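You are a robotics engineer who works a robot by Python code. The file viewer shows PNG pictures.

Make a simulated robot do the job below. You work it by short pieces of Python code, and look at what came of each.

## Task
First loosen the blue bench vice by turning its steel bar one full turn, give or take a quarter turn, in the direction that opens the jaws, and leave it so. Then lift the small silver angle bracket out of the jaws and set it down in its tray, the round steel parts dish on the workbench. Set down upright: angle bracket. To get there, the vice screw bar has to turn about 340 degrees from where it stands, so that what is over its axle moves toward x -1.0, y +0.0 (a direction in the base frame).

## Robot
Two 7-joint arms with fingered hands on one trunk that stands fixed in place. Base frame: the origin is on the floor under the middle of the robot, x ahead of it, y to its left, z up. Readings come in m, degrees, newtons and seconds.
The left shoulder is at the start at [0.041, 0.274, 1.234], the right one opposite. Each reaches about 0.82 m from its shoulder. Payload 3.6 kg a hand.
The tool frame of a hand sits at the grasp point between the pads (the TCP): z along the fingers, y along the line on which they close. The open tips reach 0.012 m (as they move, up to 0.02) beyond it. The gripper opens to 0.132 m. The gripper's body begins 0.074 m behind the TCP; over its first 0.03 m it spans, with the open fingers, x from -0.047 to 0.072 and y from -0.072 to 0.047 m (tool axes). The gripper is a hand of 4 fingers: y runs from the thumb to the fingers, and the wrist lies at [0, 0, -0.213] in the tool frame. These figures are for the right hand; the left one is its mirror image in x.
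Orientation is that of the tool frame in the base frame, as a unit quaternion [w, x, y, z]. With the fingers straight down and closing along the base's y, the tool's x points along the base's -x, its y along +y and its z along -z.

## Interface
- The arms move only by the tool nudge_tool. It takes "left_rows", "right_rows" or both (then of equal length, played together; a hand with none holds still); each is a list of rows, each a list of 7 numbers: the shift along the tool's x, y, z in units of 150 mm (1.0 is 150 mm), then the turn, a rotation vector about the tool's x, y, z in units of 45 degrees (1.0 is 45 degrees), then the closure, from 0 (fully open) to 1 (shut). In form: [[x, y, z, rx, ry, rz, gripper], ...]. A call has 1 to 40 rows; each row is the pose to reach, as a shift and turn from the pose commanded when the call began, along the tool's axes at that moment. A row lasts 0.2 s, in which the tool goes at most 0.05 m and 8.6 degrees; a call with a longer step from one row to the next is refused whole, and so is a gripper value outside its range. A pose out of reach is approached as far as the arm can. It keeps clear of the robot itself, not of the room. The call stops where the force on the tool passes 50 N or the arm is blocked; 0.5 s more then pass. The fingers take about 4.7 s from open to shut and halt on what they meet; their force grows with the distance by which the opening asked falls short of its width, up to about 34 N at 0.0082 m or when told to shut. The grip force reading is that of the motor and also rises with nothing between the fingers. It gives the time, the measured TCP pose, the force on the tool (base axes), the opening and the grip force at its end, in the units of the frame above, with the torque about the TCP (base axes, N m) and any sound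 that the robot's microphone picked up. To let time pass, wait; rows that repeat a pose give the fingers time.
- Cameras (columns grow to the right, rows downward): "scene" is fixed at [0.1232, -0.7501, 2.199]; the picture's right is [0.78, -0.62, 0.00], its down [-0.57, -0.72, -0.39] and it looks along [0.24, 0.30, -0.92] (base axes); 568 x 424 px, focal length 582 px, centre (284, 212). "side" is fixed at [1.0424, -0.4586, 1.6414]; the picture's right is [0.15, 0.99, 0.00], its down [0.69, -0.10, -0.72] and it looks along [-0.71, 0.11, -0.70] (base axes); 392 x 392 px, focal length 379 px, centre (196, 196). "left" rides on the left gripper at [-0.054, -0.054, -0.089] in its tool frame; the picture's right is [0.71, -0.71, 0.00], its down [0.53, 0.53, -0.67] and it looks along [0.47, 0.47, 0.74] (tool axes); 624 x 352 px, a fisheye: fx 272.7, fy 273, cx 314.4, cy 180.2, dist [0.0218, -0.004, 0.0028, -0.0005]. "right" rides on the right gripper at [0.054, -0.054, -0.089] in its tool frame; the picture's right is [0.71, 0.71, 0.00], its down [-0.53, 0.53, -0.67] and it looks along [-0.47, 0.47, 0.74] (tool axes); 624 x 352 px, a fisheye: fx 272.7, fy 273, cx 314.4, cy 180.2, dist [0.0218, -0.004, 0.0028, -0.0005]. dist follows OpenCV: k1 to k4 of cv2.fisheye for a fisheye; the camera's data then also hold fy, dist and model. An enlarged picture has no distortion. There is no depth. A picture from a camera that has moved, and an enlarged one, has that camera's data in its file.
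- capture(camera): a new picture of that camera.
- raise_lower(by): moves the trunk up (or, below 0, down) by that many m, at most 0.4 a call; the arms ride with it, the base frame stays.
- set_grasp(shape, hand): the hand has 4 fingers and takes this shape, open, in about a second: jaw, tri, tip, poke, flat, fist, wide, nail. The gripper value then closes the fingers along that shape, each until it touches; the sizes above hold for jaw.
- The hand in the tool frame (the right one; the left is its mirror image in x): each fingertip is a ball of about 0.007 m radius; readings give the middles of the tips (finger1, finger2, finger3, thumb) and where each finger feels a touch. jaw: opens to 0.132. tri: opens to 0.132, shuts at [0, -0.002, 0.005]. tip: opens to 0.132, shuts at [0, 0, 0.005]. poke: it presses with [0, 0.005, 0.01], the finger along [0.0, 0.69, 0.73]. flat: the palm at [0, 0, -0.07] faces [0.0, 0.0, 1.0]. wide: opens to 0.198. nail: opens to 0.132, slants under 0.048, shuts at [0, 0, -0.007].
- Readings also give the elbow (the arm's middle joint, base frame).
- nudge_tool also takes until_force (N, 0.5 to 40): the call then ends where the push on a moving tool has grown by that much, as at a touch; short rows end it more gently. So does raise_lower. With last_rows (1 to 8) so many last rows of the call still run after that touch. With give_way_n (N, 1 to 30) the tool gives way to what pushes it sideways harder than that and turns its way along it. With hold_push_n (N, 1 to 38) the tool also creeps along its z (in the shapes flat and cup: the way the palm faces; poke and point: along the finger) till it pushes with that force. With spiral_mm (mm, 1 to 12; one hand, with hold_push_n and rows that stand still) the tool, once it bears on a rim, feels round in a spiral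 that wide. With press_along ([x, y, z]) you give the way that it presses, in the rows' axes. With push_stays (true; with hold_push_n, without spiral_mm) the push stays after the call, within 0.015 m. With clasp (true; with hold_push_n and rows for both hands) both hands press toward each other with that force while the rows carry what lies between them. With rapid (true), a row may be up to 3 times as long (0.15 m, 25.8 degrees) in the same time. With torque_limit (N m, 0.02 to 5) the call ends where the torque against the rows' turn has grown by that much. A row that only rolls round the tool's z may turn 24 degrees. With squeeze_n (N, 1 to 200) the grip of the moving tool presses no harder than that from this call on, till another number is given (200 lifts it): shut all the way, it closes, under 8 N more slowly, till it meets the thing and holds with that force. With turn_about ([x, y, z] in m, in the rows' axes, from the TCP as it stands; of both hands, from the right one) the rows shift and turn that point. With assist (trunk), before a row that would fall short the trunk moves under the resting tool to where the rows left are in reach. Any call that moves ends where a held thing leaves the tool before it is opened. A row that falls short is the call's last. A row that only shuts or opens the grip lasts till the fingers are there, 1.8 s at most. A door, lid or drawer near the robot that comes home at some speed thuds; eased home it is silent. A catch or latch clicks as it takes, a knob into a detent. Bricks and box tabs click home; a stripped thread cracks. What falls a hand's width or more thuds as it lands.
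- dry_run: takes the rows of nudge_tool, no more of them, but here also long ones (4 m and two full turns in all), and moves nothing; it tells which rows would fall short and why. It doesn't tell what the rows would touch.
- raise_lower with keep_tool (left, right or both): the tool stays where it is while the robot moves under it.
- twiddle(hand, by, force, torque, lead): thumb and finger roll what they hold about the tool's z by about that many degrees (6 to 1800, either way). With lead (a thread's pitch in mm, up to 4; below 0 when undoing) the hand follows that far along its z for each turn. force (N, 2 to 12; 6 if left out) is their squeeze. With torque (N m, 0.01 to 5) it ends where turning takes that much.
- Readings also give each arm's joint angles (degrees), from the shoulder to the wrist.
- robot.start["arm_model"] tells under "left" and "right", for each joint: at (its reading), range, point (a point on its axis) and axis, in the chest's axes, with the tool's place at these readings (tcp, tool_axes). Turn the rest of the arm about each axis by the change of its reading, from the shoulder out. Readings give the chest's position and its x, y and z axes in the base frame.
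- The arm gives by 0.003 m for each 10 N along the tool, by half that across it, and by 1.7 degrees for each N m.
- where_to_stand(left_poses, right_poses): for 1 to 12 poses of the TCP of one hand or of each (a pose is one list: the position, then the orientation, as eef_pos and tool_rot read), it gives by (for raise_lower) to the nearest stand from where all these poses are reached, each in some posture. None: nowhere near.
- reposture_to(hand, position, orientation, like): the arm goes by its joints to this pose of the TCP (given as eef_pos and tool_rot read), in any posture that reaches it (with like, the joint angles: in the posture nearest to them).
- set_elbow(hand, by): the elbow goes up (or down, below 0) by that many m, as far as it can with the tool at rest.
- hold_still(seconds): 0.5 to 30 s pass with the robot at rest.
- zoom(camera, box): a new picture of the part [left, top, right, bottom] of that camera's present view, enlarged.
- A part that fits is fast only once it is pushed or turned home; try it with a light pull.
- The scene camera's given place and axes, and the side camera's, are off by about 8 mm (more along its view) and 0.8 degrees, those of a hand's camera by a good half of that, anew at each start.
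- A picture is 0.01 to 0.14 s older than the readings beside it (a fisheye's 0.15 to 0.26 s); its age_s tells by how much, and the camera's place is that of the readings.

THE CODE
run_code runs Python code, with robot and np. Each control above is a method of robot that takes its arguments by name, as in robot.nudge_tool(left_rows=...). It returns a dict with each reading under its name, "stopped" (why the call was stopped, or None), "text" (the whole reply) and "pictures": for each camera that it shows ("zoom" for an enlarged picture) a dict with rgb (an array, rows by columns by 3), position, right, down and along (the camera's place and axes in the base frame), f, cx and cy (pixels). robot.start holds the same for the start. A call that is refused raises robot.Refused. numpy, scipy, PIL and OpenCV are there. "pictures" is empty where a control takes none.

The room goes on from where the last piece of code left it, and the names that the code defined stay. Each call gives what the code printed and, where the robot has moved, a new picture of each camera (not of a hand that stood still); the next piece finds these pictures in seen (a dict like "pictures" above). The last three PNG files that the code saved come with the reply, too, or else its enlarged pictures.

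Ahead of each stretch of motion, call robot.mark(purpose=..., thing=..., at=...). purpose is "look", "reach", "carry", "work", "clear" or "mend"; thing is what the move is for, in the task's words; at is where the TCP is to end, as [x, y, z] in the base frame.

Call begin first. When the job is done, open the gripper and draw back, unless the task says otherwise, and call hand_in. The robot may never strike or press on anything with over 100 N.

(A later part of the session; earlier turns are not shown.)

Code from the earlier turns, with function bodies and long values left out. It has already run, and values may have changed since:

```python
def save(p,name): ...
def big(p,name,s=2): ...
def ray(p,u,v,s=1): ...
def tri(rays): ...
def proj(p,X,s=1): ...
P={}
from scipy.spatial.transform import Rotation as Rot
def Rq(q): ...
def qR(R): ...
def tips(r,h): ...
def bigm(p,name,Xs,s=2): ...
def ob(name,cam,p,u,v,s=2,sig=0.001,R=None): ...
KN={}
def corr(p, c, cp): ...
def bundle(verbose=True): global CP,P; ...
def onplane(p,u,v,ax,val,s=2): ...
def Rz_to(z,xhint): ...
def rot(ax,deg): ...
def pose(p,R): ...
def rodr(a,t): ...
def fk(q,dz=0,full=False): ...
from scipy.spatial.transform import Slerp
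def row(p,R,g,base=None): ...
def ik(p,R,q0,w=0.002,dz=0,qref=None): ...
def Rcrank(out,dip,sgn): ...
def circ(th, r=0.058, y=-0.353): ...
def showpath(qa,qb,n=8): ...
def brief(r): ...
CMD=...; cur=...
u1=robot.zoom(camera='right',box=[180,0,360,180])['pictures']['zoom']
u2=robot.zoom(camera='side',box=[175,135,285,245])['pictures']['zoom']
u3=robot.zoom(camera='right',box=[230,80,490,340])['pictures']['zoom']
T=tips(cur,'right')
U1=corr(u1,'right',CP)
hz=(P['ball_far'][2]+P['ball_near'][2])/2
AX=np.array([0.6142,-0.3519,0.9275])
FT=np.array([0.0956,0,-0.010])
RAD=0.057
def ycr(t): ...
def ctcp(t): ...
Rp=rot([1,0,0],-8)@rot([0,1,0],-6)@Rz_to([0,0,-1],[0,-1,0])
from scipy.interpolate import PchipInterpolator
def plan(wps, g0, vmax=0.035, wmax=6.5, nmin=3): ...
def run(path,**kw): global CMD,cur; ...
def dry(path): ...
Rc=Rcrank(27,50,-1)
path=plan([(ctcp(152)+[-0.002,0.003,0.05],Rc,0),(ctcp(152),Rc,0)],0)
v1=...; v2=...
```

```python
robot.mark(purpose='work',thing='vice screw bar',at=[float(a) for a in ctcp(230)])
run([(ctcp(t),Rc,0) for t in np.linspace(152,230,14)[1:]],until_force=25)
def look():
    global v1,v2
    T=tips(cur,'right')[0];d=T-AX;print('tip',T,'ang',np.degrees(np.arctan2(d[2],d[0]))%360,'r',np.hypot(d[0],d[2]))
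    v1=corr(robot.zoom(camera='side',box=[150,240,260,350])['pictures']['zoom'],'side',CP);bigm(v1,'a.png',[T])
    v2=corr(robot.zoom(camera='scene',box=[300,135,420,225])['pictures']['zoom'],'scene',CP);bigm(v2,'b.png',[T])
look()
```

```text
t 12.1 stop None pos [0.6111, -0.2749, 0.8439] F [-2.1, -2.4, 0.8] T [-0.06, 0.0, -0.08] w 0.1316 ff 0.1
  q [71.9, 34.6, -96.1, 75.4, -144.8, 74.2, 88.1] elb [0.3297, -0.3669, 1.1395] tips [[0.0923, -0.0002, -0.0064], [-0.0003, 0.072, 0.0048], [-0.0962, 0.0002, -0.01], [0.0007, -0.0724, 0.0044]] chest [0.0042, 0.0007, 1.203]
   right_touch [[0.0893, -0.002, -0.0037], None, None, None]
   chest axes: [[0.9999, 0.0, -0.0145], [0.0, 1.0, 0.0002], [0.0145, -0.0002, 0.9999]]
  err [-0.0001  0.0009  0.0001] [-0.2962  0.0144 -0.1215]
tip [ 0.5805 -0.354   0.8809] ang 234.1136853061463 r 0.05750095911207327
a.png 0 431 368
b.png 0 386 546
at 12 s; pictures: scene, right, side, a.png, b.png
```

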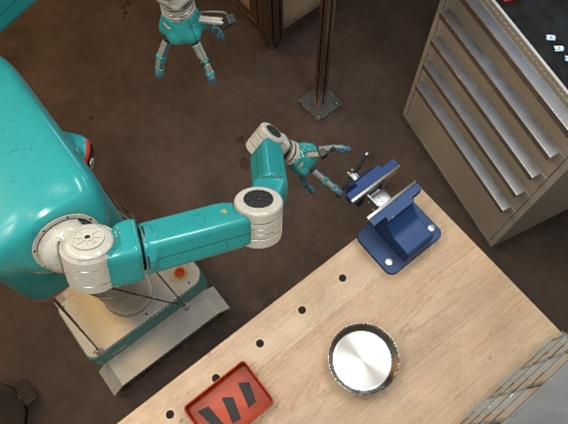

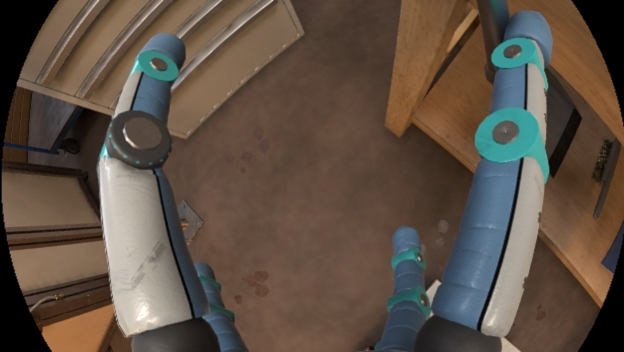

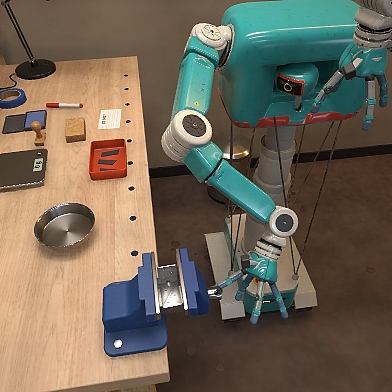

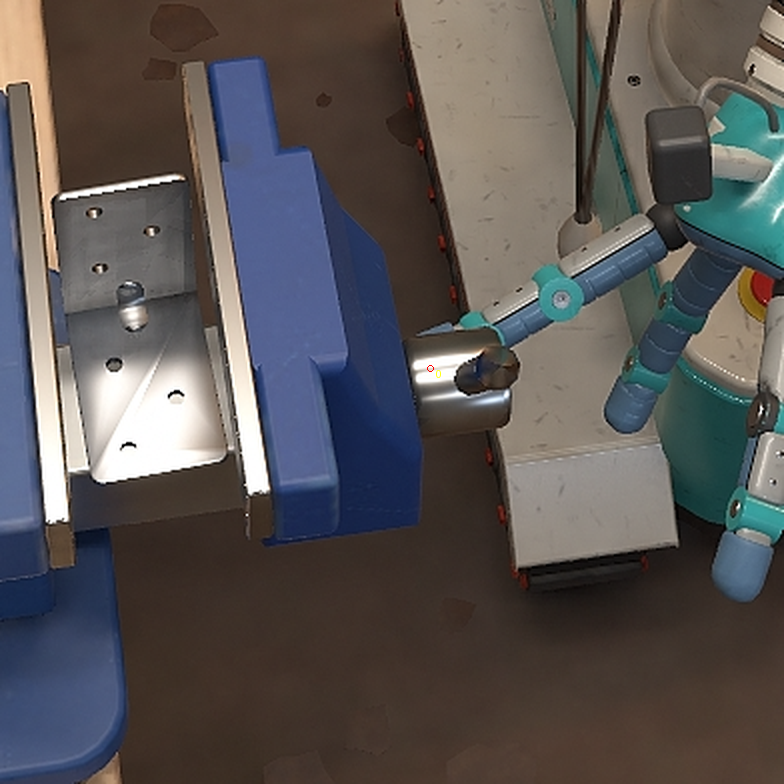

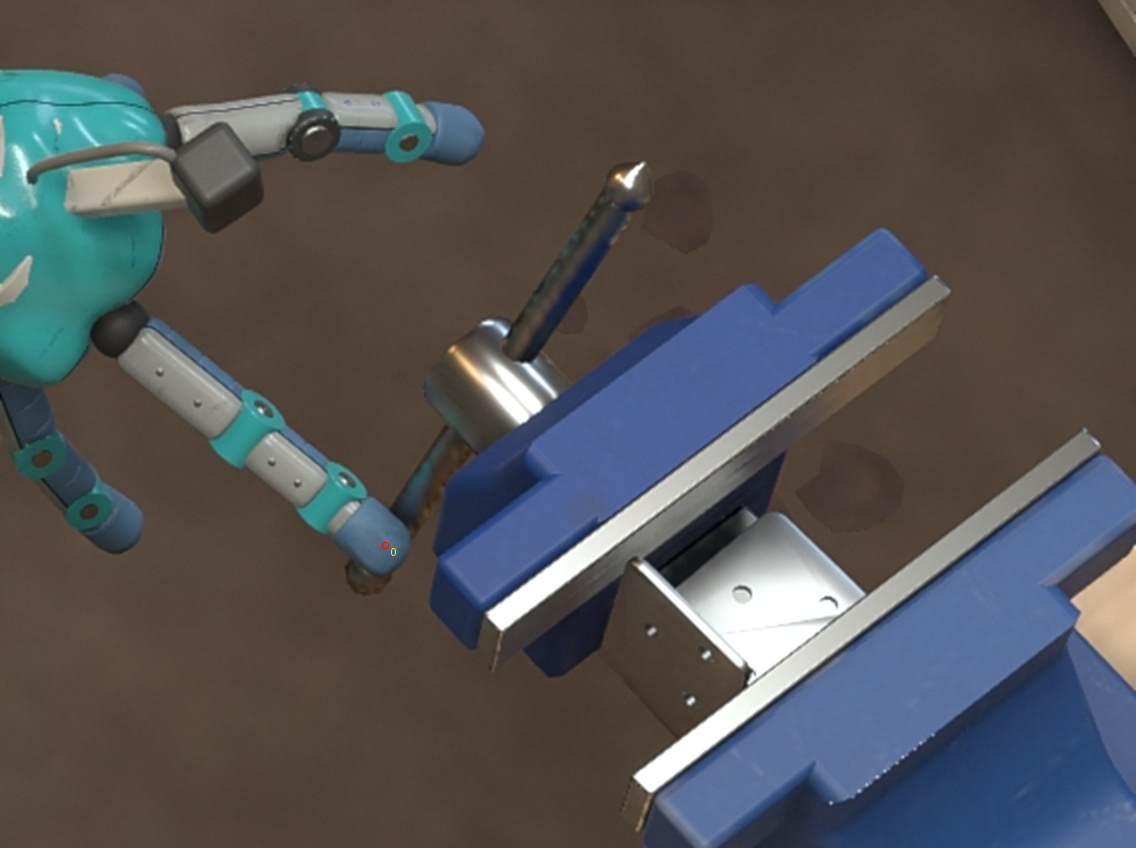

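```python
def barang(a,b):
    X,e=tri([ray(v1,*a,2),ray(v2,*b,2)]);d=X-AX;print('ball',X,e,'ang',np.degrees(np.arctan2(d[2],d[0]))%360,'r',np.hypot(d[0],d[2]))
barang((497,369),(628,187))
robot.mark(purpose='work',thing='vice screw bar',at=[float(a) for a in ctcp(380)])
run([(ctcp(t)+[0,-0.001,0],Rc,0) for t in np.linspace(230,380,21)[1:]],until_force=25)
look()
```

```text
ball [ 0.6504 -0.3504  0.9914] [0.0004, 0.0004] ang 60.47520975087358 r 0.07348896402870682
t 18.8 stop None pos [0.7017, -0.2773, 0.9074] F [0.9, 1.2, -2.2] T [0.08, -0.06, 0.01] w 0.1316 ff 0.1
  q [77.6, 26.9, -90.8, 50.0, -135.7, 65.1, 69.0] elb [0.3491, -0.3215, 1.1585] tips [[0.1003, 0.0003, -0.0148], [-0.0003, 0.072, 0.0048], [-0.0962, 0.0002, -0.01], [0.0007, -0.0724, 0.0044]] chest [0.0048, 0.001, 1.2031]
   right_touch [[0.0932, -0.0005, -0.0302], None, None, None]
   chest axes: [[0.9999, 0.0, -0.015], [0.0, 1.0, -0.0001], [0.015, 0.0001, 0.9999]]
  err [ 0.0003 -0.0018  0.0005] [ 0.1223 -0.3207  0.1114]
tip [ 0.6636 -0.3601  0.9518] ang 26.177822219448977 r 0.055085767267998596
a.png 0 468 491
b.png 0 676 260
at 19 s; pictures: scene, right, side, a.png, b.png
```

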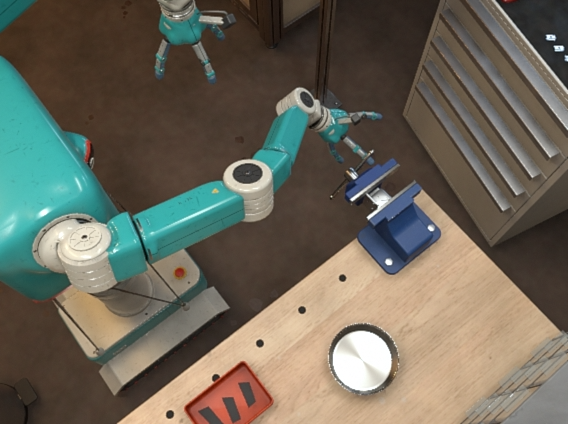

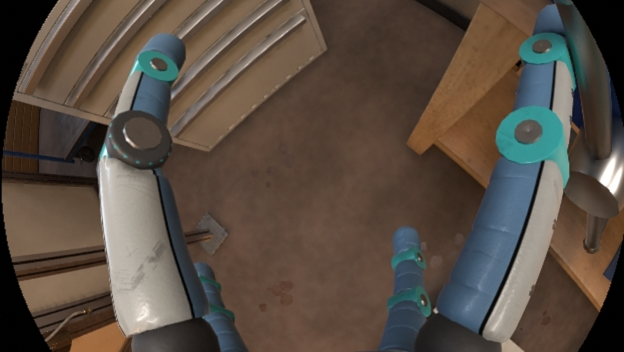

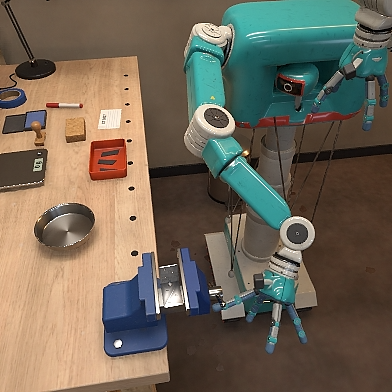

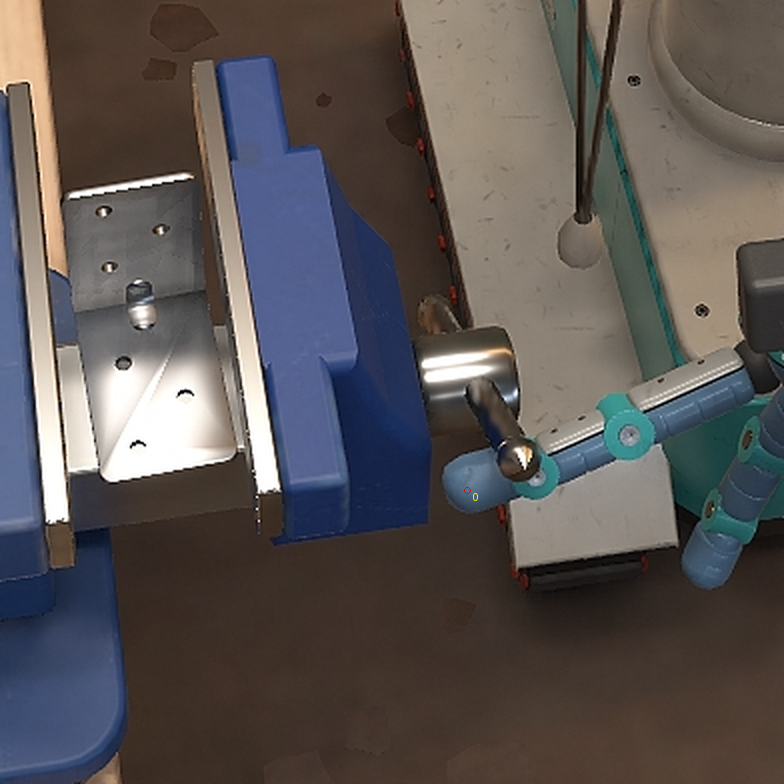

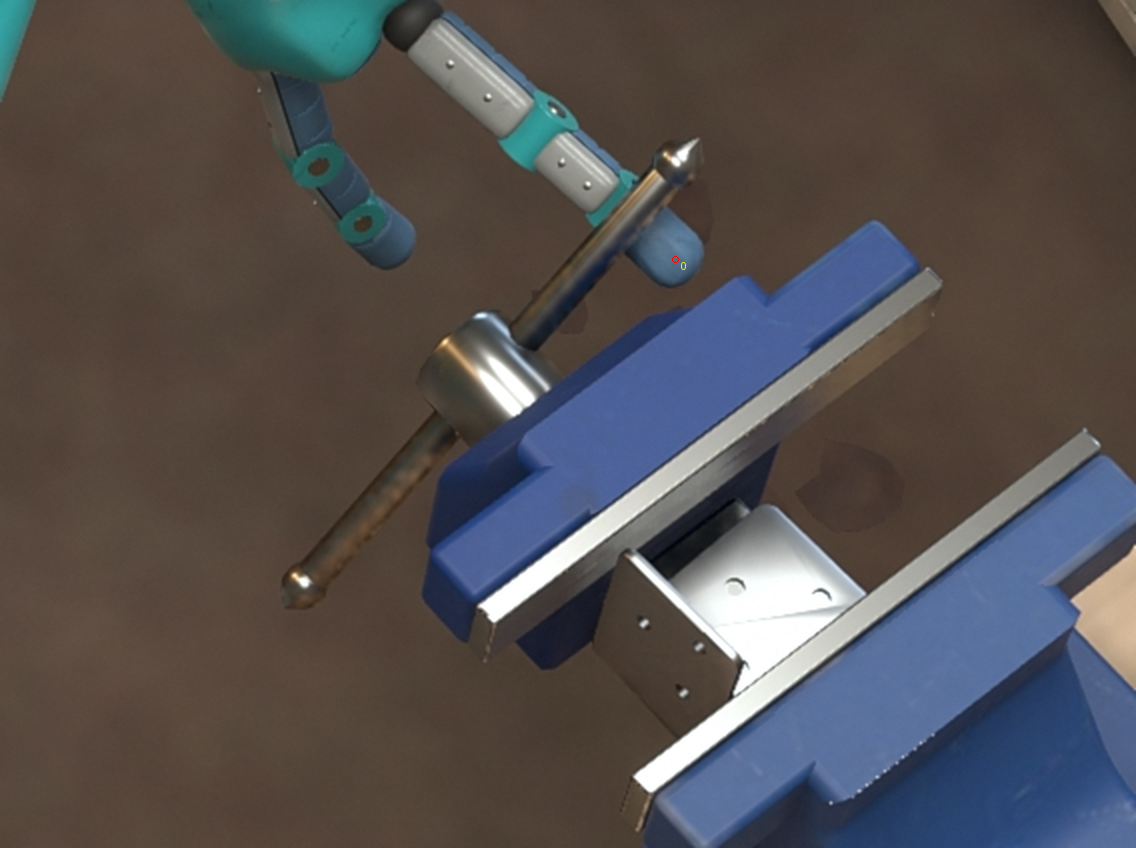

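```python
barang((519,459),(678,163))
ts=np.linspace(380,511,19)[1:]
robot.mark(purpose='work',thing='vice screw bar',at=[float(a) for a in ctcp(511)+[0,0.002,0]])
run([(ctcp(t)+[0,np.interp(t,[380,405,511],[-0.001,0.0025,0.002]),0],Rc,0) for t in ts],until_force=25)
look()
```

```text
ball [ 0.6706 -0.3481  0.9776] [0.0001, 0.0001] ang 41.61367068533954 r 0.07539933824854395
t 24.5 stop None pos [0.5963, -0.2715, 0.9161] F [1.2, 0.8, 0.7] T [-0.1, 0.09, 0.09] w 0.1316 ff 0.0
  q [77.5, 41.8, -93.3, 88.7, -140.7, 81.4, 87.2] elb [0.3314, -0.3983, 1.1865] tips [[0.1003, 0.0003, -0.0148], [-0.0003, 0.072, 0.0048], [-0.0962, 0.0002, -0.01], [0.0007, -0.0724, 0.0044]] chest [0.0042, 0.0001, 1.2062]
   right_touch [[0.0913, 0.005, -0.0185], None, None, None]
   chest axes: [[0.9999, 0.0, -0.0143], [0.0, 1.0, 0.0], [0.0143, 0.0, 0.9999]]
  err [-0.0017 -0.0001  0.001 ] [-0.1974  0.0368  0.3539]
tip [ 0.5589 -0.3542  0.9612] ang 148.6583023355913 r 0.06479025495453852
a.png 0 423 164
b.png 0 344 463
at 25 s; pictures: scene, right, side, a.png, b.png
```

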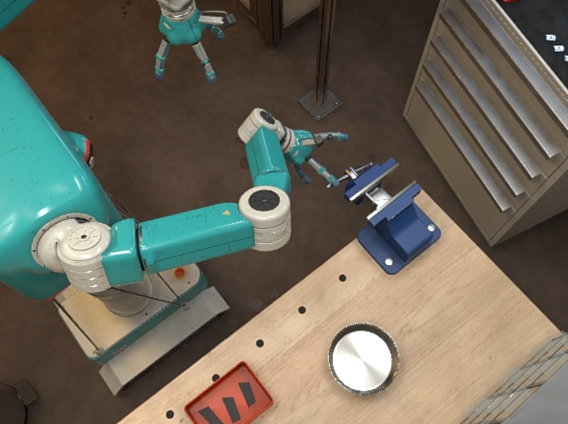

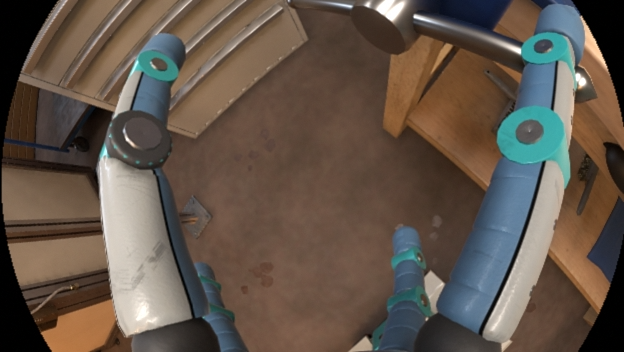

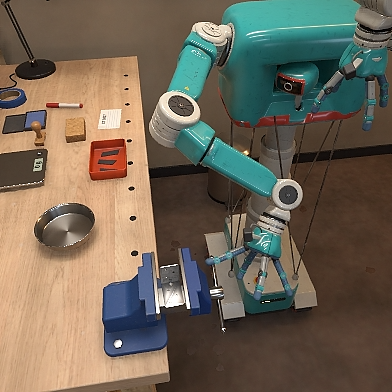

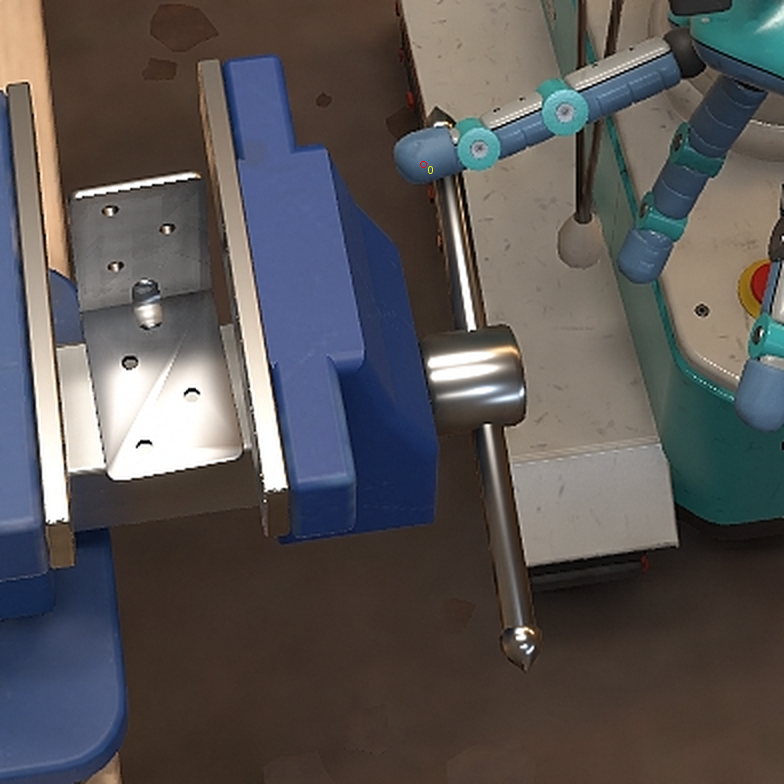

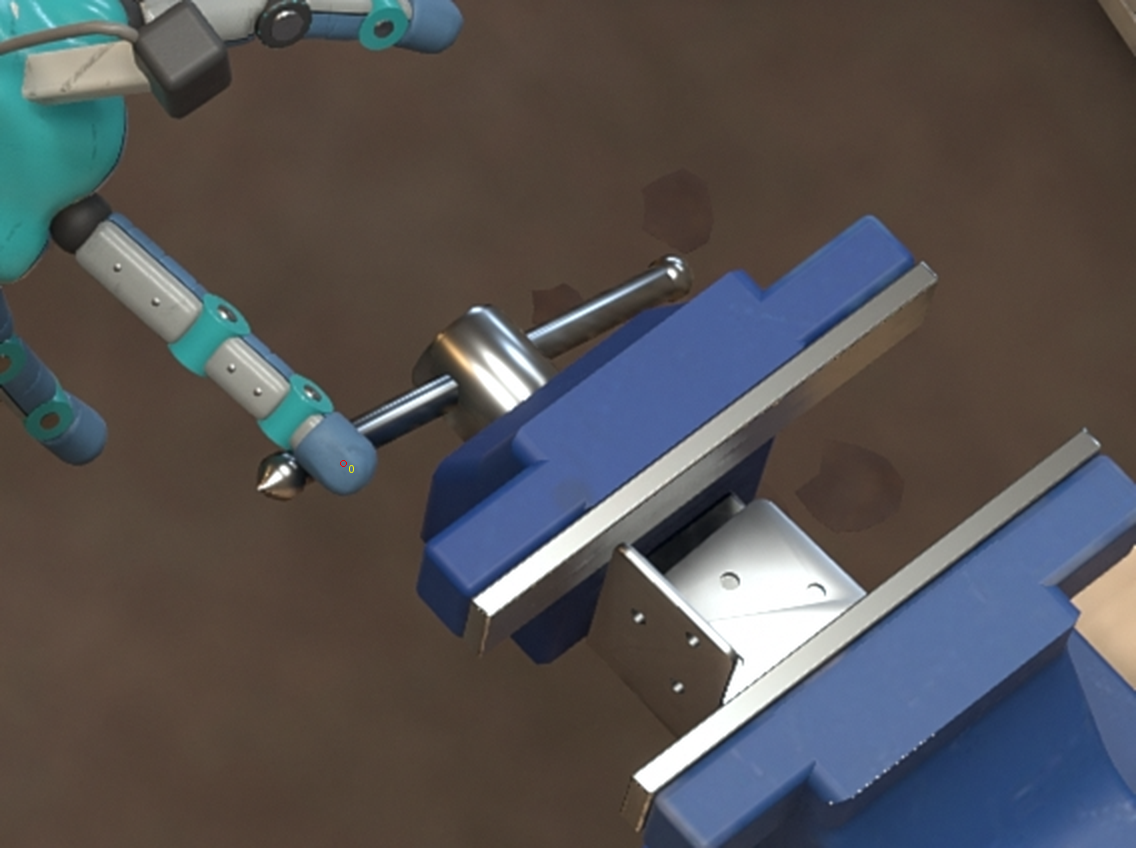

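```python
barang((520,645),(671,276))
for n,a,b in[('hole_top',(110,211),(692,639)),('hole_mid',(167,229),(638,617)),('hole_low',(115,266),(678,687)),('holeB1',(192,394),(729,579)),('top_a',(197,174),(623,545))]:
    X,e=tri([ray(v1,*a,2),ray(v2,*b,2)]);print(n,X,e,X-P[n])
G=np.array([0.5822,-0.4432,0.990])
for tx,ty in[(0,0),(0,3),(5,3),(0,6),(5,6),(0,10)]:
    Rp=rot([1,0,0],-tx)@rot([0,1,0],-ty)@Rz_to([0,0,-1],[0,-1,0])
    q,e=ik(G,Rp,np.array([79,62,-81,65,-91,79,20.]));print(tx,ty,q.round(),round(e,1))
    R1=Slerp([0,1],Rot.from_matrix([Rc,Rp]))([0.1,0.5]).as_matrix()
    path=plan([(CMD[0]+[0,0.004,0.06],R1[0],0.1),([0.58,-0.34,1.05],R1[1],0.4),(G+[0,0,0.055],Rp,0.7),(G,Rp,0.7)],0)
    path+=[(G+[0,0,0.075],Rp,1),([0.34,-0.69,1.06],Rp,1),([0.34,-0.69,0.94],Rp,1)]
    dry(path)
```

```text
ball [ 0.6837 -0.3463  0.8961] [0.0004, 0.0004] ang 335.71367922994574 r 0.07629718404353596
hole_top [ 0.5827 -0.4504  0.992 ] [0.0003, 0.0003] [-0.0002  0.0061 -0.0006]
hole_mid [ 0.5818 -0.4346  0.978 ] [0.0002, 0.0002] [ 0.0001  0.006  -0.001 ]
hole_low [ 0.5825 -0.4508  0.9638] [0.0001, 0.0001] [ 0.      0.0059 -0.0006]
holeB1 [ 0.6179 -0.4328  0.9464] [0.0001, 0.0001] [ 0.      0.0059 -0.0001]
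top_a [ 0.5818 -0.4248  1.0031] [0.0002, 0.0002] [ 0.0001  0.0052 -0.0002]
0 0 [ 78.  58. -78.  52. -83.  84.  10.] 0.0
every row is in reach
right fingertips at the last pose, as now bent (base frame): [[0.34, -0.791, 0.955], [0.268, -0.69, 0.935], [0.34, -0.594, 0.95], [0.413, -0.69, 0.935]]
0 3 [ 78.  61. -77.  58. -84.  81.  12.] 0.0
every row is in reach
right fingertips at the last pose, as now bent (base frame): [[0.339, -0.791, 0.955], [0.268, -0.69, 0.931], [0.339, -0.594, 0.95], [0.413, -0.69, 0.939]]
5 3 [ 79.  60. -80.  60. -88.  81.  16.] 0.0
every row is in reach
right fingertips at the last pose, as now bent (base frame): [[0.339, -0.789, 0.964], [0.268, -0.691, 0.931], [0.339, -0.594, 0.942], [0.413, -0.69, 0.939]]
0 6 [ 77.  63. -77.  62. -85.  78.  15.] 0.0
every row is in reach
right fingertips at the last pose, as now bent (base frame): [[0.338, -0.791, 0.955], [0.269, -0.69, 0.928], [0.339, -0.594, 0.95], [0.413, -0.69, 0.943]]
5 6 [ 78.  63. -80.  65. -89.  78.  18.] 0.0
every row is in reach
right fingertips at the last pose, as now bent (base frame): [[0.338, -0.789, 0.964], [0.269, -0.691, 0.928], [0.339, -0.594, 0.942], [0.413, -0.69, 0.943]]
0 10 [ 76.  66. -77.  68. -86.  73.  18.] 0.0
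every row is in reach
right fingertips at the last pose, as now bent (base frame): [[0.337, -0.791, 0.955], [0.27, -0.69, 0.923], [0.338, -0.594, 0.95], [0.413, -0.69, 0.948]]
at 25 s; pictures: scene, side
```

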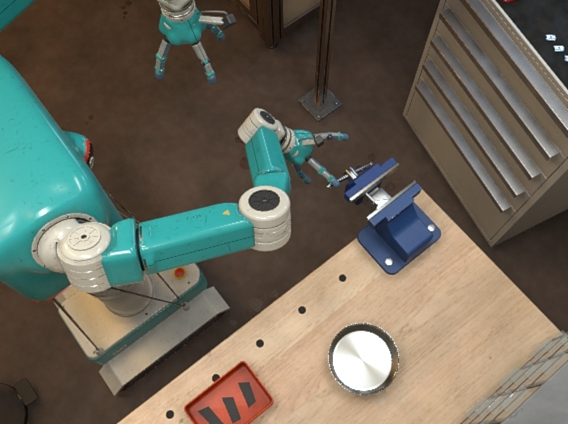

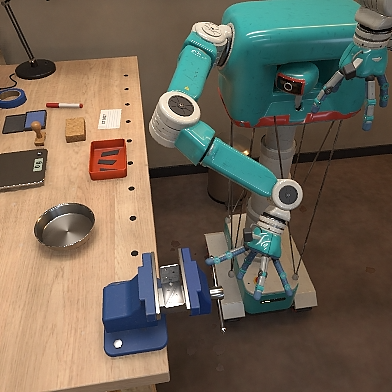

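```python
G=np.array([0.5824,-0.4428,0.990]);Rp=Rz_to([0,0,-1],[0,-1,0])
R1=Slerp([0,1],Rot.from_matrix([Rc,Rp]))([0.12,0.55,0.93]).as_matrix()
path=plan([(CMD[0]+[0,0.004,0.06],R1[0],0.25),([0.588,-0.32,1.05],R1[1],0.6),([0.583,-0.425,1.058],R1[2],0.76),(G+[0,0,0.04],Rp,0.76)],0,vmax=0.028,wmax=5.5)
for p,R,g in path:
    w=0.072-0.066*g
    print(p+R@[0.1,0,-0.015],p+R@[0,w,0.005],p+R@[0,0.072,0.005],p+R@[-0.096,0,-0.01])
dry(path)
```

```text
[ 0.5609 -0.3527  0.9681] [ 0.5468 -0.2721  0.8755] [ 0.5452 -0.2721  0.8741] [ 0.6198 -0.1797  0.8971]
[ 0.5625 -0.3518  0.9871] [ 0.5496 -0.2698  0.8992] [ 0.544  -0.2697  0.8948] [ 0.6186 -0.1772  0.9175]
[ 0.5649 -0.3524  1.0132] [ 0.5542 -0.2685  0.9325] [ 0.5422 -0.2683  0.9238] [ 0.6168 -0.1757  0.946 ]
[ 0.5685 -0.3584  1.0362] [ 0.5564 -0.2713  0.9638] [ 0.5383 -0.2707  0.9526] [ 0.6128 -0.1779  0.9738]
[ 0.5704 -0.3735  1.0587] [ 0.5566 -0.2833  0.995 ] [ 0.5322 -0.2823  0.9825] [ 0.6067 -0.1891  1.0026]
[ 0.5715 -0.3937  1.076 ] [ 0.557  -0.301   1.0207] [ 0.5259 -0.2996  1.0079] [ 0.6002 -0.2061  1.027 ]
[ 0.5733 -0.4151  1.0827] [ 0.5587 -0.3202  1.0355] [ 0.5209 -0.3186  1.0234] [ 0.5949 -0.2246  1.0416]
[ 0.5754 -0.4417  1.0827] [ 0.5588 -0.3452  1.0417] [ 0.5175 -0.3436  1.0316] [ 0.5911 -0.2492  1.049 ]
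[ 0.5774 -0.4749  1.0815] [ 0.5593 -0.377   1.0467] [ 0.5147 -0.3756  1.039 ] [ 0.5879 -0.2808  1.0557]
[ 0.5795 -0.5066  1.0789] [ 0.5603 -0.4076  1.0503] [ 0.5125 -0.4067  1.0455] [ 0.5852 -0.3114  1.0614]
[ 0.5813 -0.5292  1.0733] [ 0.5612 -0.4296  1.05  ] [ 0.5111 -0.4291  1.0482] [ 0.5834 -0.3334  1.0635]
[ 0.5821 -0.5393  1.0542] [ 0.5607 -0.4394  1.0332] [ 0.5106 -0.4393  1.0327] [ 0.5826 -0.3433  1.0478]
[ 0.5824 -0.5428  1.045 ] [ 0.5606 -0.4428  1.025 ] [ 0.5104 -0.4428  1.025 ] [ 0.5824 -0.3468  1.04  ]
every row is in reach
right fingertips at the last pose, as now bent (base frame): [[0.582, -0.544, 1.045], [0.51, -0.443, 1.025], [0.582, -0.347, 1.04], [0.655, -0.443, 1.025]]
at 25 s; pictures: scene, side
```

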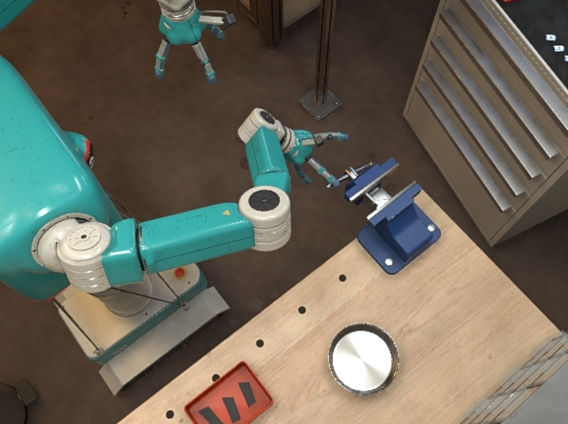

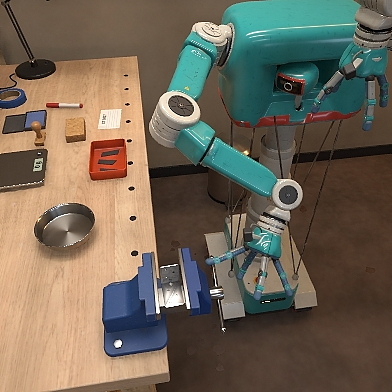

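```python
path=plan([(CMD[0]+[0,0.004,0.06],R1[0],0.25),([0.588,-0.32,1.05],R1[1],0.6),([0.583,-0.425,1.06],R1[2],0.76),(G+[0,0,0.045],Rp,0.76)],0,vmax=0.022,wmax=4.5)
robot.mark(purpose='reach',thing='angle bracket',at=[float(a) for a in G])
run(path);T=tips(cur,'right');print(T)
def look2(bs=[120,205,240,325],bc=[315,150,435,240],br=[190,20,440,270],X=[]):
    global v1,v2,v3
    T=list(tips(cur,'right')[[1,3]])+list(X)
    v1=corr(robot.zoom(camera='side',box=bs)['pictures']['zoom'],'side',CP);bigm(v1,'a.png',T)
    v2=corr(robot.zoom(camera='scene',box=bc)['pictures']['zoom'],'scene',CP);bigm(v2,'b.png',T)
    v3=corr(robot.zoom(camera='right',box=br)['pictures']['zoom'],'right',CP);bigm(v3,'c.png',T)
HB=[P[n]+[0,0.006,-0.0003] for n in('hole_top','hole_mid','hole_low','holeB1','holeB2')]
look2(X=HB)
```

```text
t 28.2 stop None pos [0.5827, -0.4416, 1.0362] F [0.0, 0.0, 0.2] T [0.0, 0.01, -0.01] w 0.0322 ff 0.0
  q [82.1, 59.2, -75.5, 52.7, -83.4, 89.7, 10.5] elb [0.2945, -0.4654, 1.2464] tips [[0.0922, 0.0, -0.0059], [0.0003, 0.0241, 0.0054], [-0.09, 0.0002, -0.004], [0.0001, -0.022, 0.0051]] chest [0.0041, -0.0015, 1.2033]
   chest axes: [[0.9999, 0.0, -0.0145], [0.0, 1.0, 0.0001], [0.0145, -0.0001, 0.9999]]
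  err [0.0003 0.0012 0.0012] [ 0.162  -0.162  -0.2429]
[[ 0.5823 -0.5338  1.0418]
 [ 0.5586 -0.4418  1.0307]
 [ 0.5829 -0.3516  1.0405]
 [ 0.6047 -0.4418  1.0312]]
a.png 0 311 281
a.png 1 326 402
a.png 2 298 422
a.png 3 350 437
a.png 4 302 472
a.png 5 373 590
a.png 6 330 638
b.png 0 469 465
b.png 1 620 351
b.png 2 553 498
b.png 3 497 475
b.png 4 537 545
b.png 5 587 438
b.png 6 672 450
c.png 0 773 913
c.png 1 455 677
c.png 2 671 558
c.png 3 592 588
c.png 4 668 461
c.png 5 411 329
c.png 6 396 167
at 28 s; pictures: scene, right, side, a.png, b.png, c.png
```

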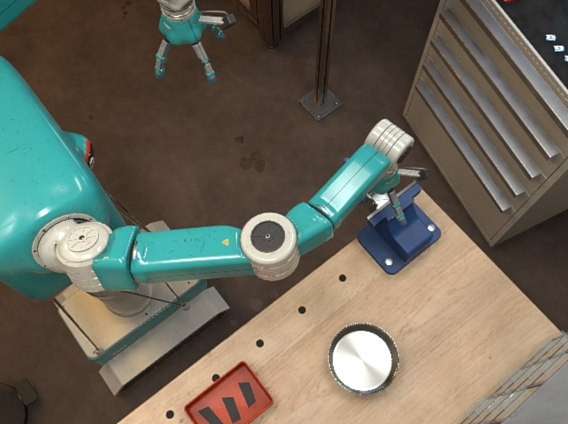

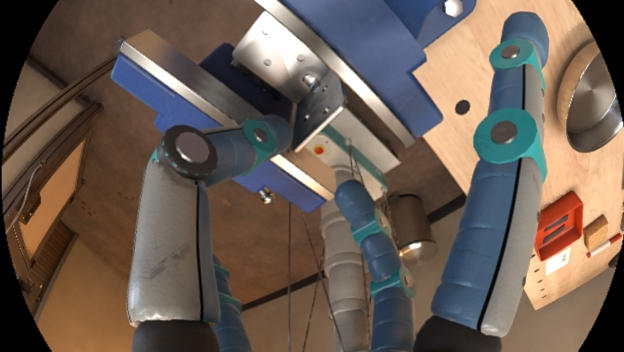

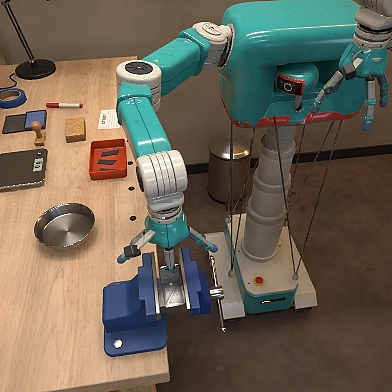

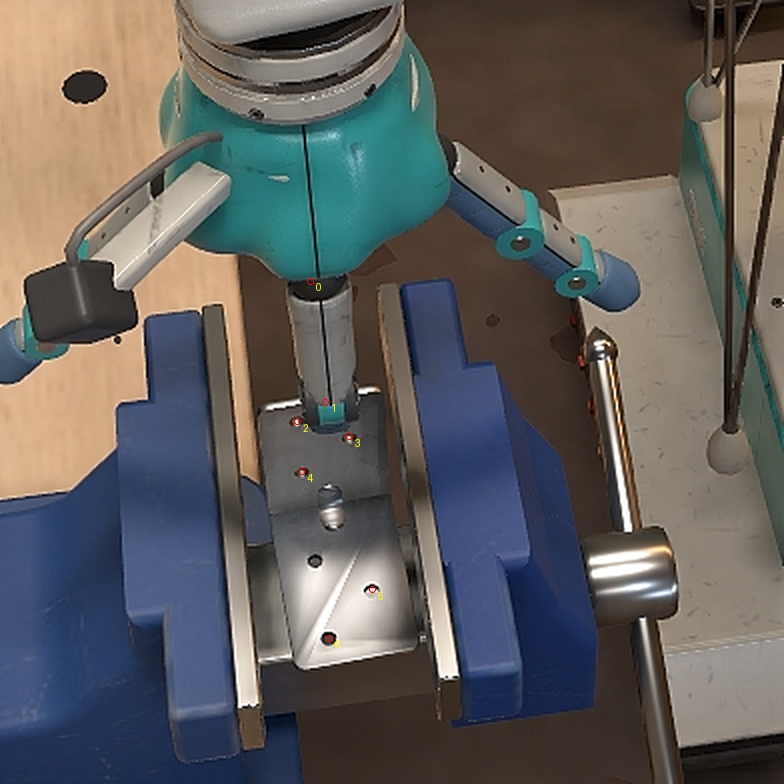

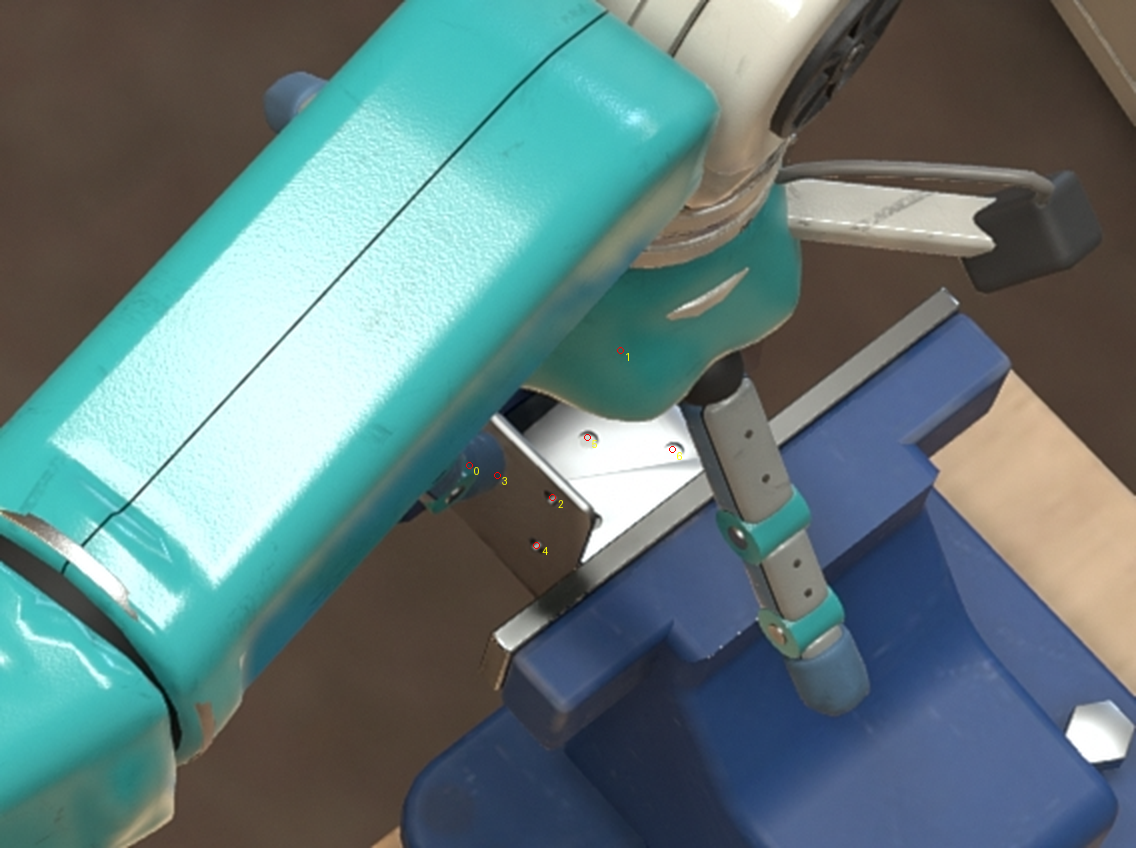

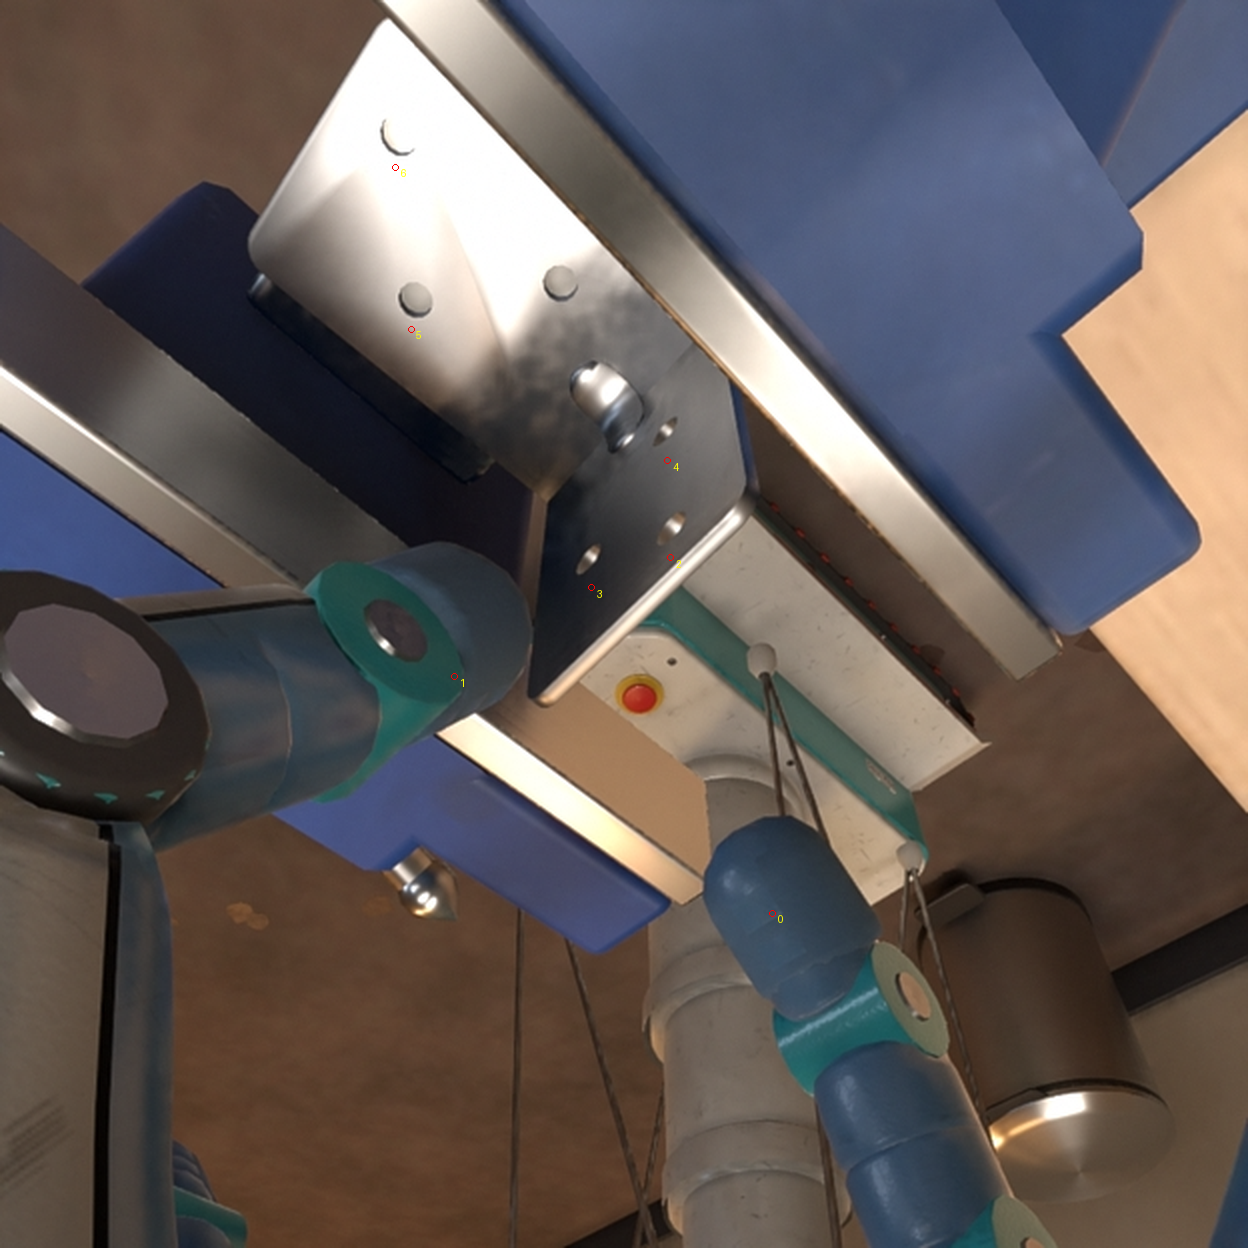

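```python
w3=robot.zoom(camera='right',box=[190,20,440,270])['pictures']['zoom']
w1=robot.zoom(camera='side',box=[120,205,240,325])['pictures']['zoom'];w2=robot.zoom(camera='scene',box=[315,150,435,240])['pictures']['zoom']
print(np.abs(w3['rgb'].astype(float)-v3['rgb']).mean())
for n,a,b,c in[('N_top',(297,421),(551,497),(672,528)),('N_mid',(349,438),None,(588,559)),('N_low',(302,472),(537,546),(666,431)),('N_B1',(372,590),(589,438),(416,299)),('N_B2',(329,638),(675,449),(398,137))]:
    ob(n,'side',w1,*a);ob(n,'right',w3,*c,sig=0.003)
    if b: ob(n,'scene',w2,*b)
ob('btn','right',w3,639,697,sig=0.002);ob('scr1','right',w3,672,662,sig=0.002);ob('scr2','right',w3,790,763,sig=0.002)
ob('fj_near_in','right',w3,1017,680,sig=0.004);ob('mj_near_in','right',w3,706,884,sig=1.0)
w4=robot.zoom(camera='right',box=[440,10,624,194])['pictures']['zoom']
bundle();bigm(corr(w4,'right',CP),'a.png',[P['dish'],P['h0']])
```

```text
6.126921022353715
cost 29.08643619442929 246 108
[[-0.0129 -0.0122  0.0004 -0.0065 -0.0071  0.011 ]
 [-0.0022 -0.0002  0.0036  0.0037 -0.0048 -0.0039]
 [-0.003   0.0015 -0.0027 -0.0023 -0.0027  0.0072]
 [ 0.     -0.      0.     -0.     -0.      0.    ]]
N_B1 [ 0.6203 -0.434   0.943 ] [0.0006 0.0007 0.0016]
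N_B2 [ 0.635  -0.449   0.9431] [0.0006 0.0007 0.0016]
N_low [ 0.5854 -0.4516  0.9616] [0.0008 0.0006 0.0016]
N_mid [ 0.5851 -0.4357  0.9773] [0.0011 0.0009 0.0021]
N_top [ 0.5854 -0.4515  0.9902] [0.0008 0.0006 0.0015]
ball_far [ 0.6931 -0.3515  0.9242] [0.0007 0.0006 0.0009]
ball_near [ 0.5407 -0.3522  0.9252] [0.0005 0.0004 0.001 ]
btn [ 0.1701 -0.0484  0.226 ] [0.0018 0.0023 0.0055]
dish [ 0.3579 -0.6927  0.8893] [0.0014 0.0011 0.002 ]
fj_far_in [ 0.6889 -0.4709  1.0037] [0.0009 0.0008 0.0008]
fj_near_in [ 0.5462 -0.4716  1.0037] [0.0005 0.0005 0.0007]
h0 [ 0.4465 -0.5234  0.8776] [0.0007 0.0006 0.0012]
h1 [ 0.3258 -0.5233  0.8776] [0.0012 0.001  0.0013]
h2 [ 0.2053 -0.524   0.8776] [0.0014 0.0011 0.0013]
holeB1 [ 0.6205 -0.4393  0.944 ] [0.0011 0.0008 0.0018]
holeB2 [ 0.6352 -0.4546  0.9435] [0.0006 0.0006 0.0009]
hole_low [ 0.5849 -0.4574  0.9622] [0.0006 0.0005 0.0009]
hole_mid [ 0.584  -0.4411  0.9769] [0.0006 0.0005 0.0008]
hole_top [ 0.5853 -0.4572  0.9907] [0.0007 0.0005 0.0009]
mj_far_in [ 0.6883 -0.4249  1.0038] [0.0007 0.0006 0.0007]
mj_near_in [ 0.5462 -0.4257  1.0037] [0.0005 0.0005 0.0007]
pl0 [1.0256 0.2181 0.0108] [0.0028 0.0028 0.003 ]
pl1 [1.0248 0.3563 0.0108] [0.0029 0.0031 0.003 ]
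pl2 [1.1644 0.2199 0.0108] [0.0031 0.0029 0.003 ]
scr1 [ 0.1756 -0.0969  0.2212] [0.0018 0.0021 0.0055]
scr2 [-0.0051 -0.095   0.2141] [0.0029 0.0026 0.0065]
slide_c [ 0.6383 -0.4214  0.9394] [0.0017 0.0016 0.0038]
top_a [ 0.5839 -0.4306  1.0015] [0.0007 0.0006 0.001 ]
a.png 0 970 899
a.png 1 394 1031
at 28 s; pictures: a.png
```

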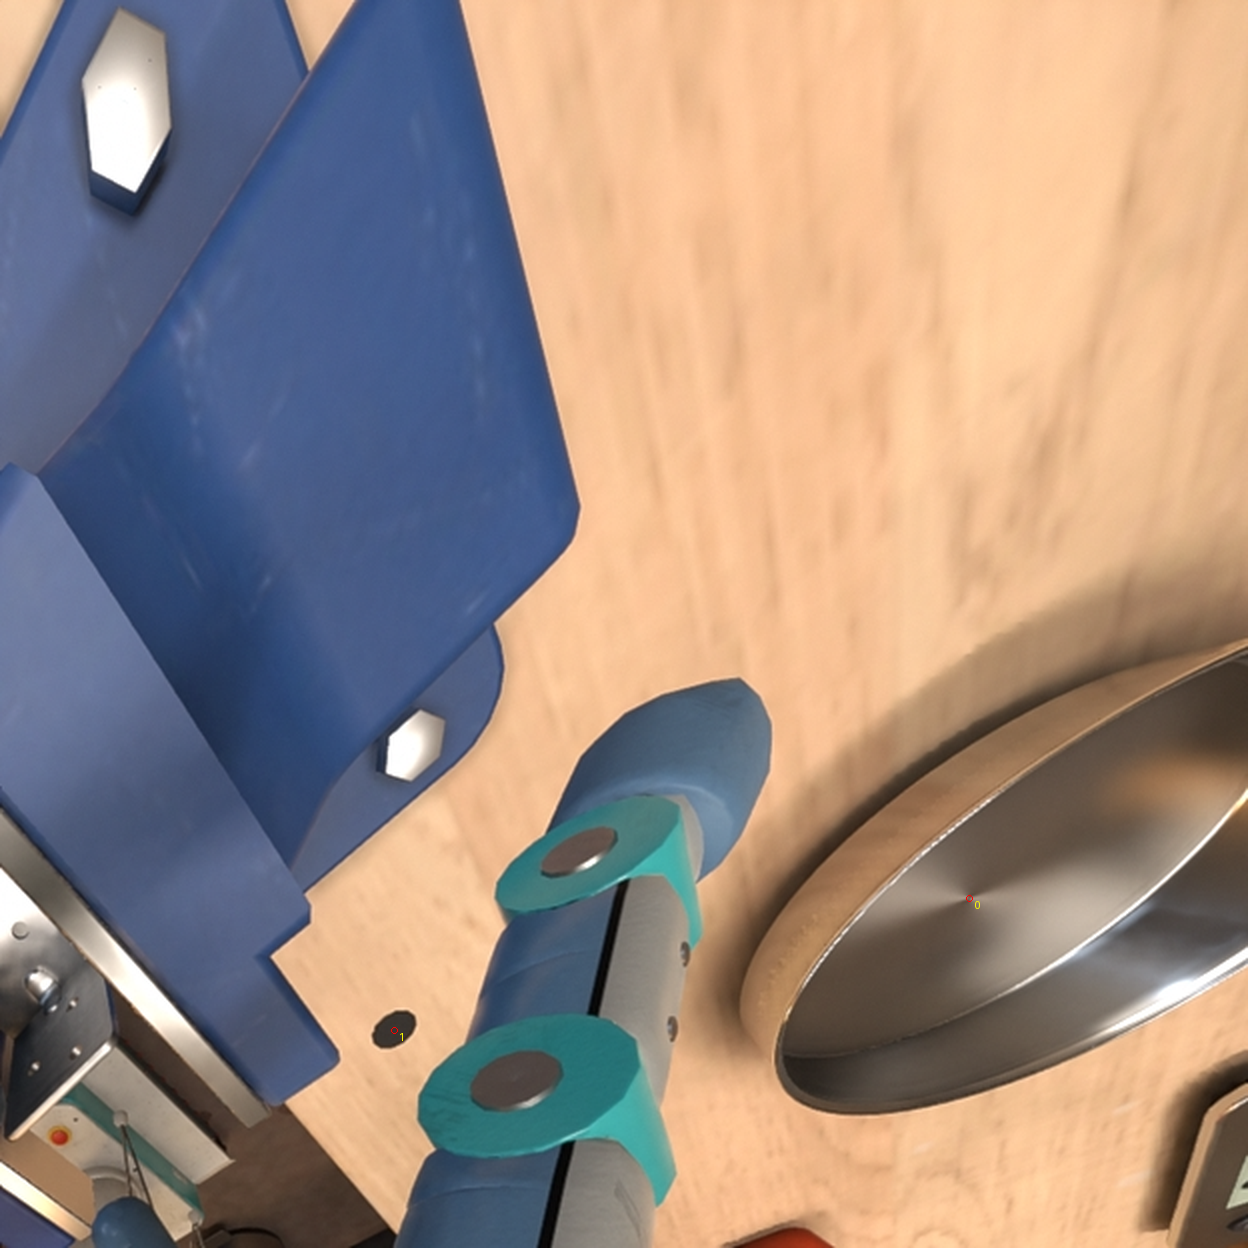

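```python
ob('dish','right',w4,970,900,sig=0.004);ob('h0','right',w4,394,1029,sig=0.003);bundle(False);print(P['dish'],P['h0'],P['N_top'])
G=np.array([0.5846,-0.4442,0.987])
robot.mark(purpose='reach',thing='angle bracket',at=[float(a) for a in G])
path=plan([(G,Rp,0.84)],0.76,vmax=0.012)+[(G,Rp,1.0),(G,Rp,1.0)]
run(path,squeeze_n=20);print(tips(cur,'right'))
HB=[P[n] for n in('N_top','N_mid','N_low','N_B1','N_B2')]
look2(X=HB)
```

```text
[ 0.3578 -0.6926  0.8894] [ 0.4466 -0.5235  0.8772] [ 0.5854 -0.4515  0.9902]
t 31.4 stop None pos [0.5848, -0.445, 0.9882] F [-0.2, -0.8, -0.3] T [0.01, 0.0, 0.0] w 0.0 ff 20.1
  q [77.7, 57.6, -76.0, 52.1, -84.2, 84.9, 10.2] elb [0.2916, -0.4674, 1.2275] tips [[0.091, 0.0004, -0.0044], [0.0003, 0.0056, 0.0044], [-0.0891, -0.0001, -0.0028], [0.0004, -0.0042, 0.0043]] chest [0.0042, -0.0016, 1.2033]
   left_mean force [-0.17, -0.01, -0.12]
   right_mean force [-0.08, -0.28, 0.05]
   right_touch [None, [0.0003, 0.0027, 0.0042], None, [0.0001, -0.0005, 0.0038]]
   chest axes: [[0.9999, 0.0, -0.0146], [0.0, 1.0, 0.0001], [0.0146, -0.0001, 0.9999]]
  err [ 0.0002 -0.0008  0.0012] [ 0.1621 -0.1621 -0.3242]
[[ 0.5839 -0.536   0.9923]
 [ 0.5792 -0.4453  0.9838]
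 [ 0.5854 -0.3559  0.9913]
 [ 0.589  -0.4454  0.9839]]
a.png 0 316 415
a.png 1 318 441
a.png 2 297 422
a.png 3 349 439
a.png 4 302 474
a.png 5 370 591
a.png 6 328 638
b.png 0 513 505
b.png 1 545 482
b.png 2 554 498
b.png 3 502 472
b.png 4 539 545
b.png 5 588 441
b.png 6 673 451
c.png 0 688 799
c.png 1 622 747
c.png 2 695 774
c.png 3 585 779
c.png 4 683 611
c.png 5 367 440
c.png 6 339 248
at 31 s; pictures: scene, right, side, a.png, b.png, c.png
```

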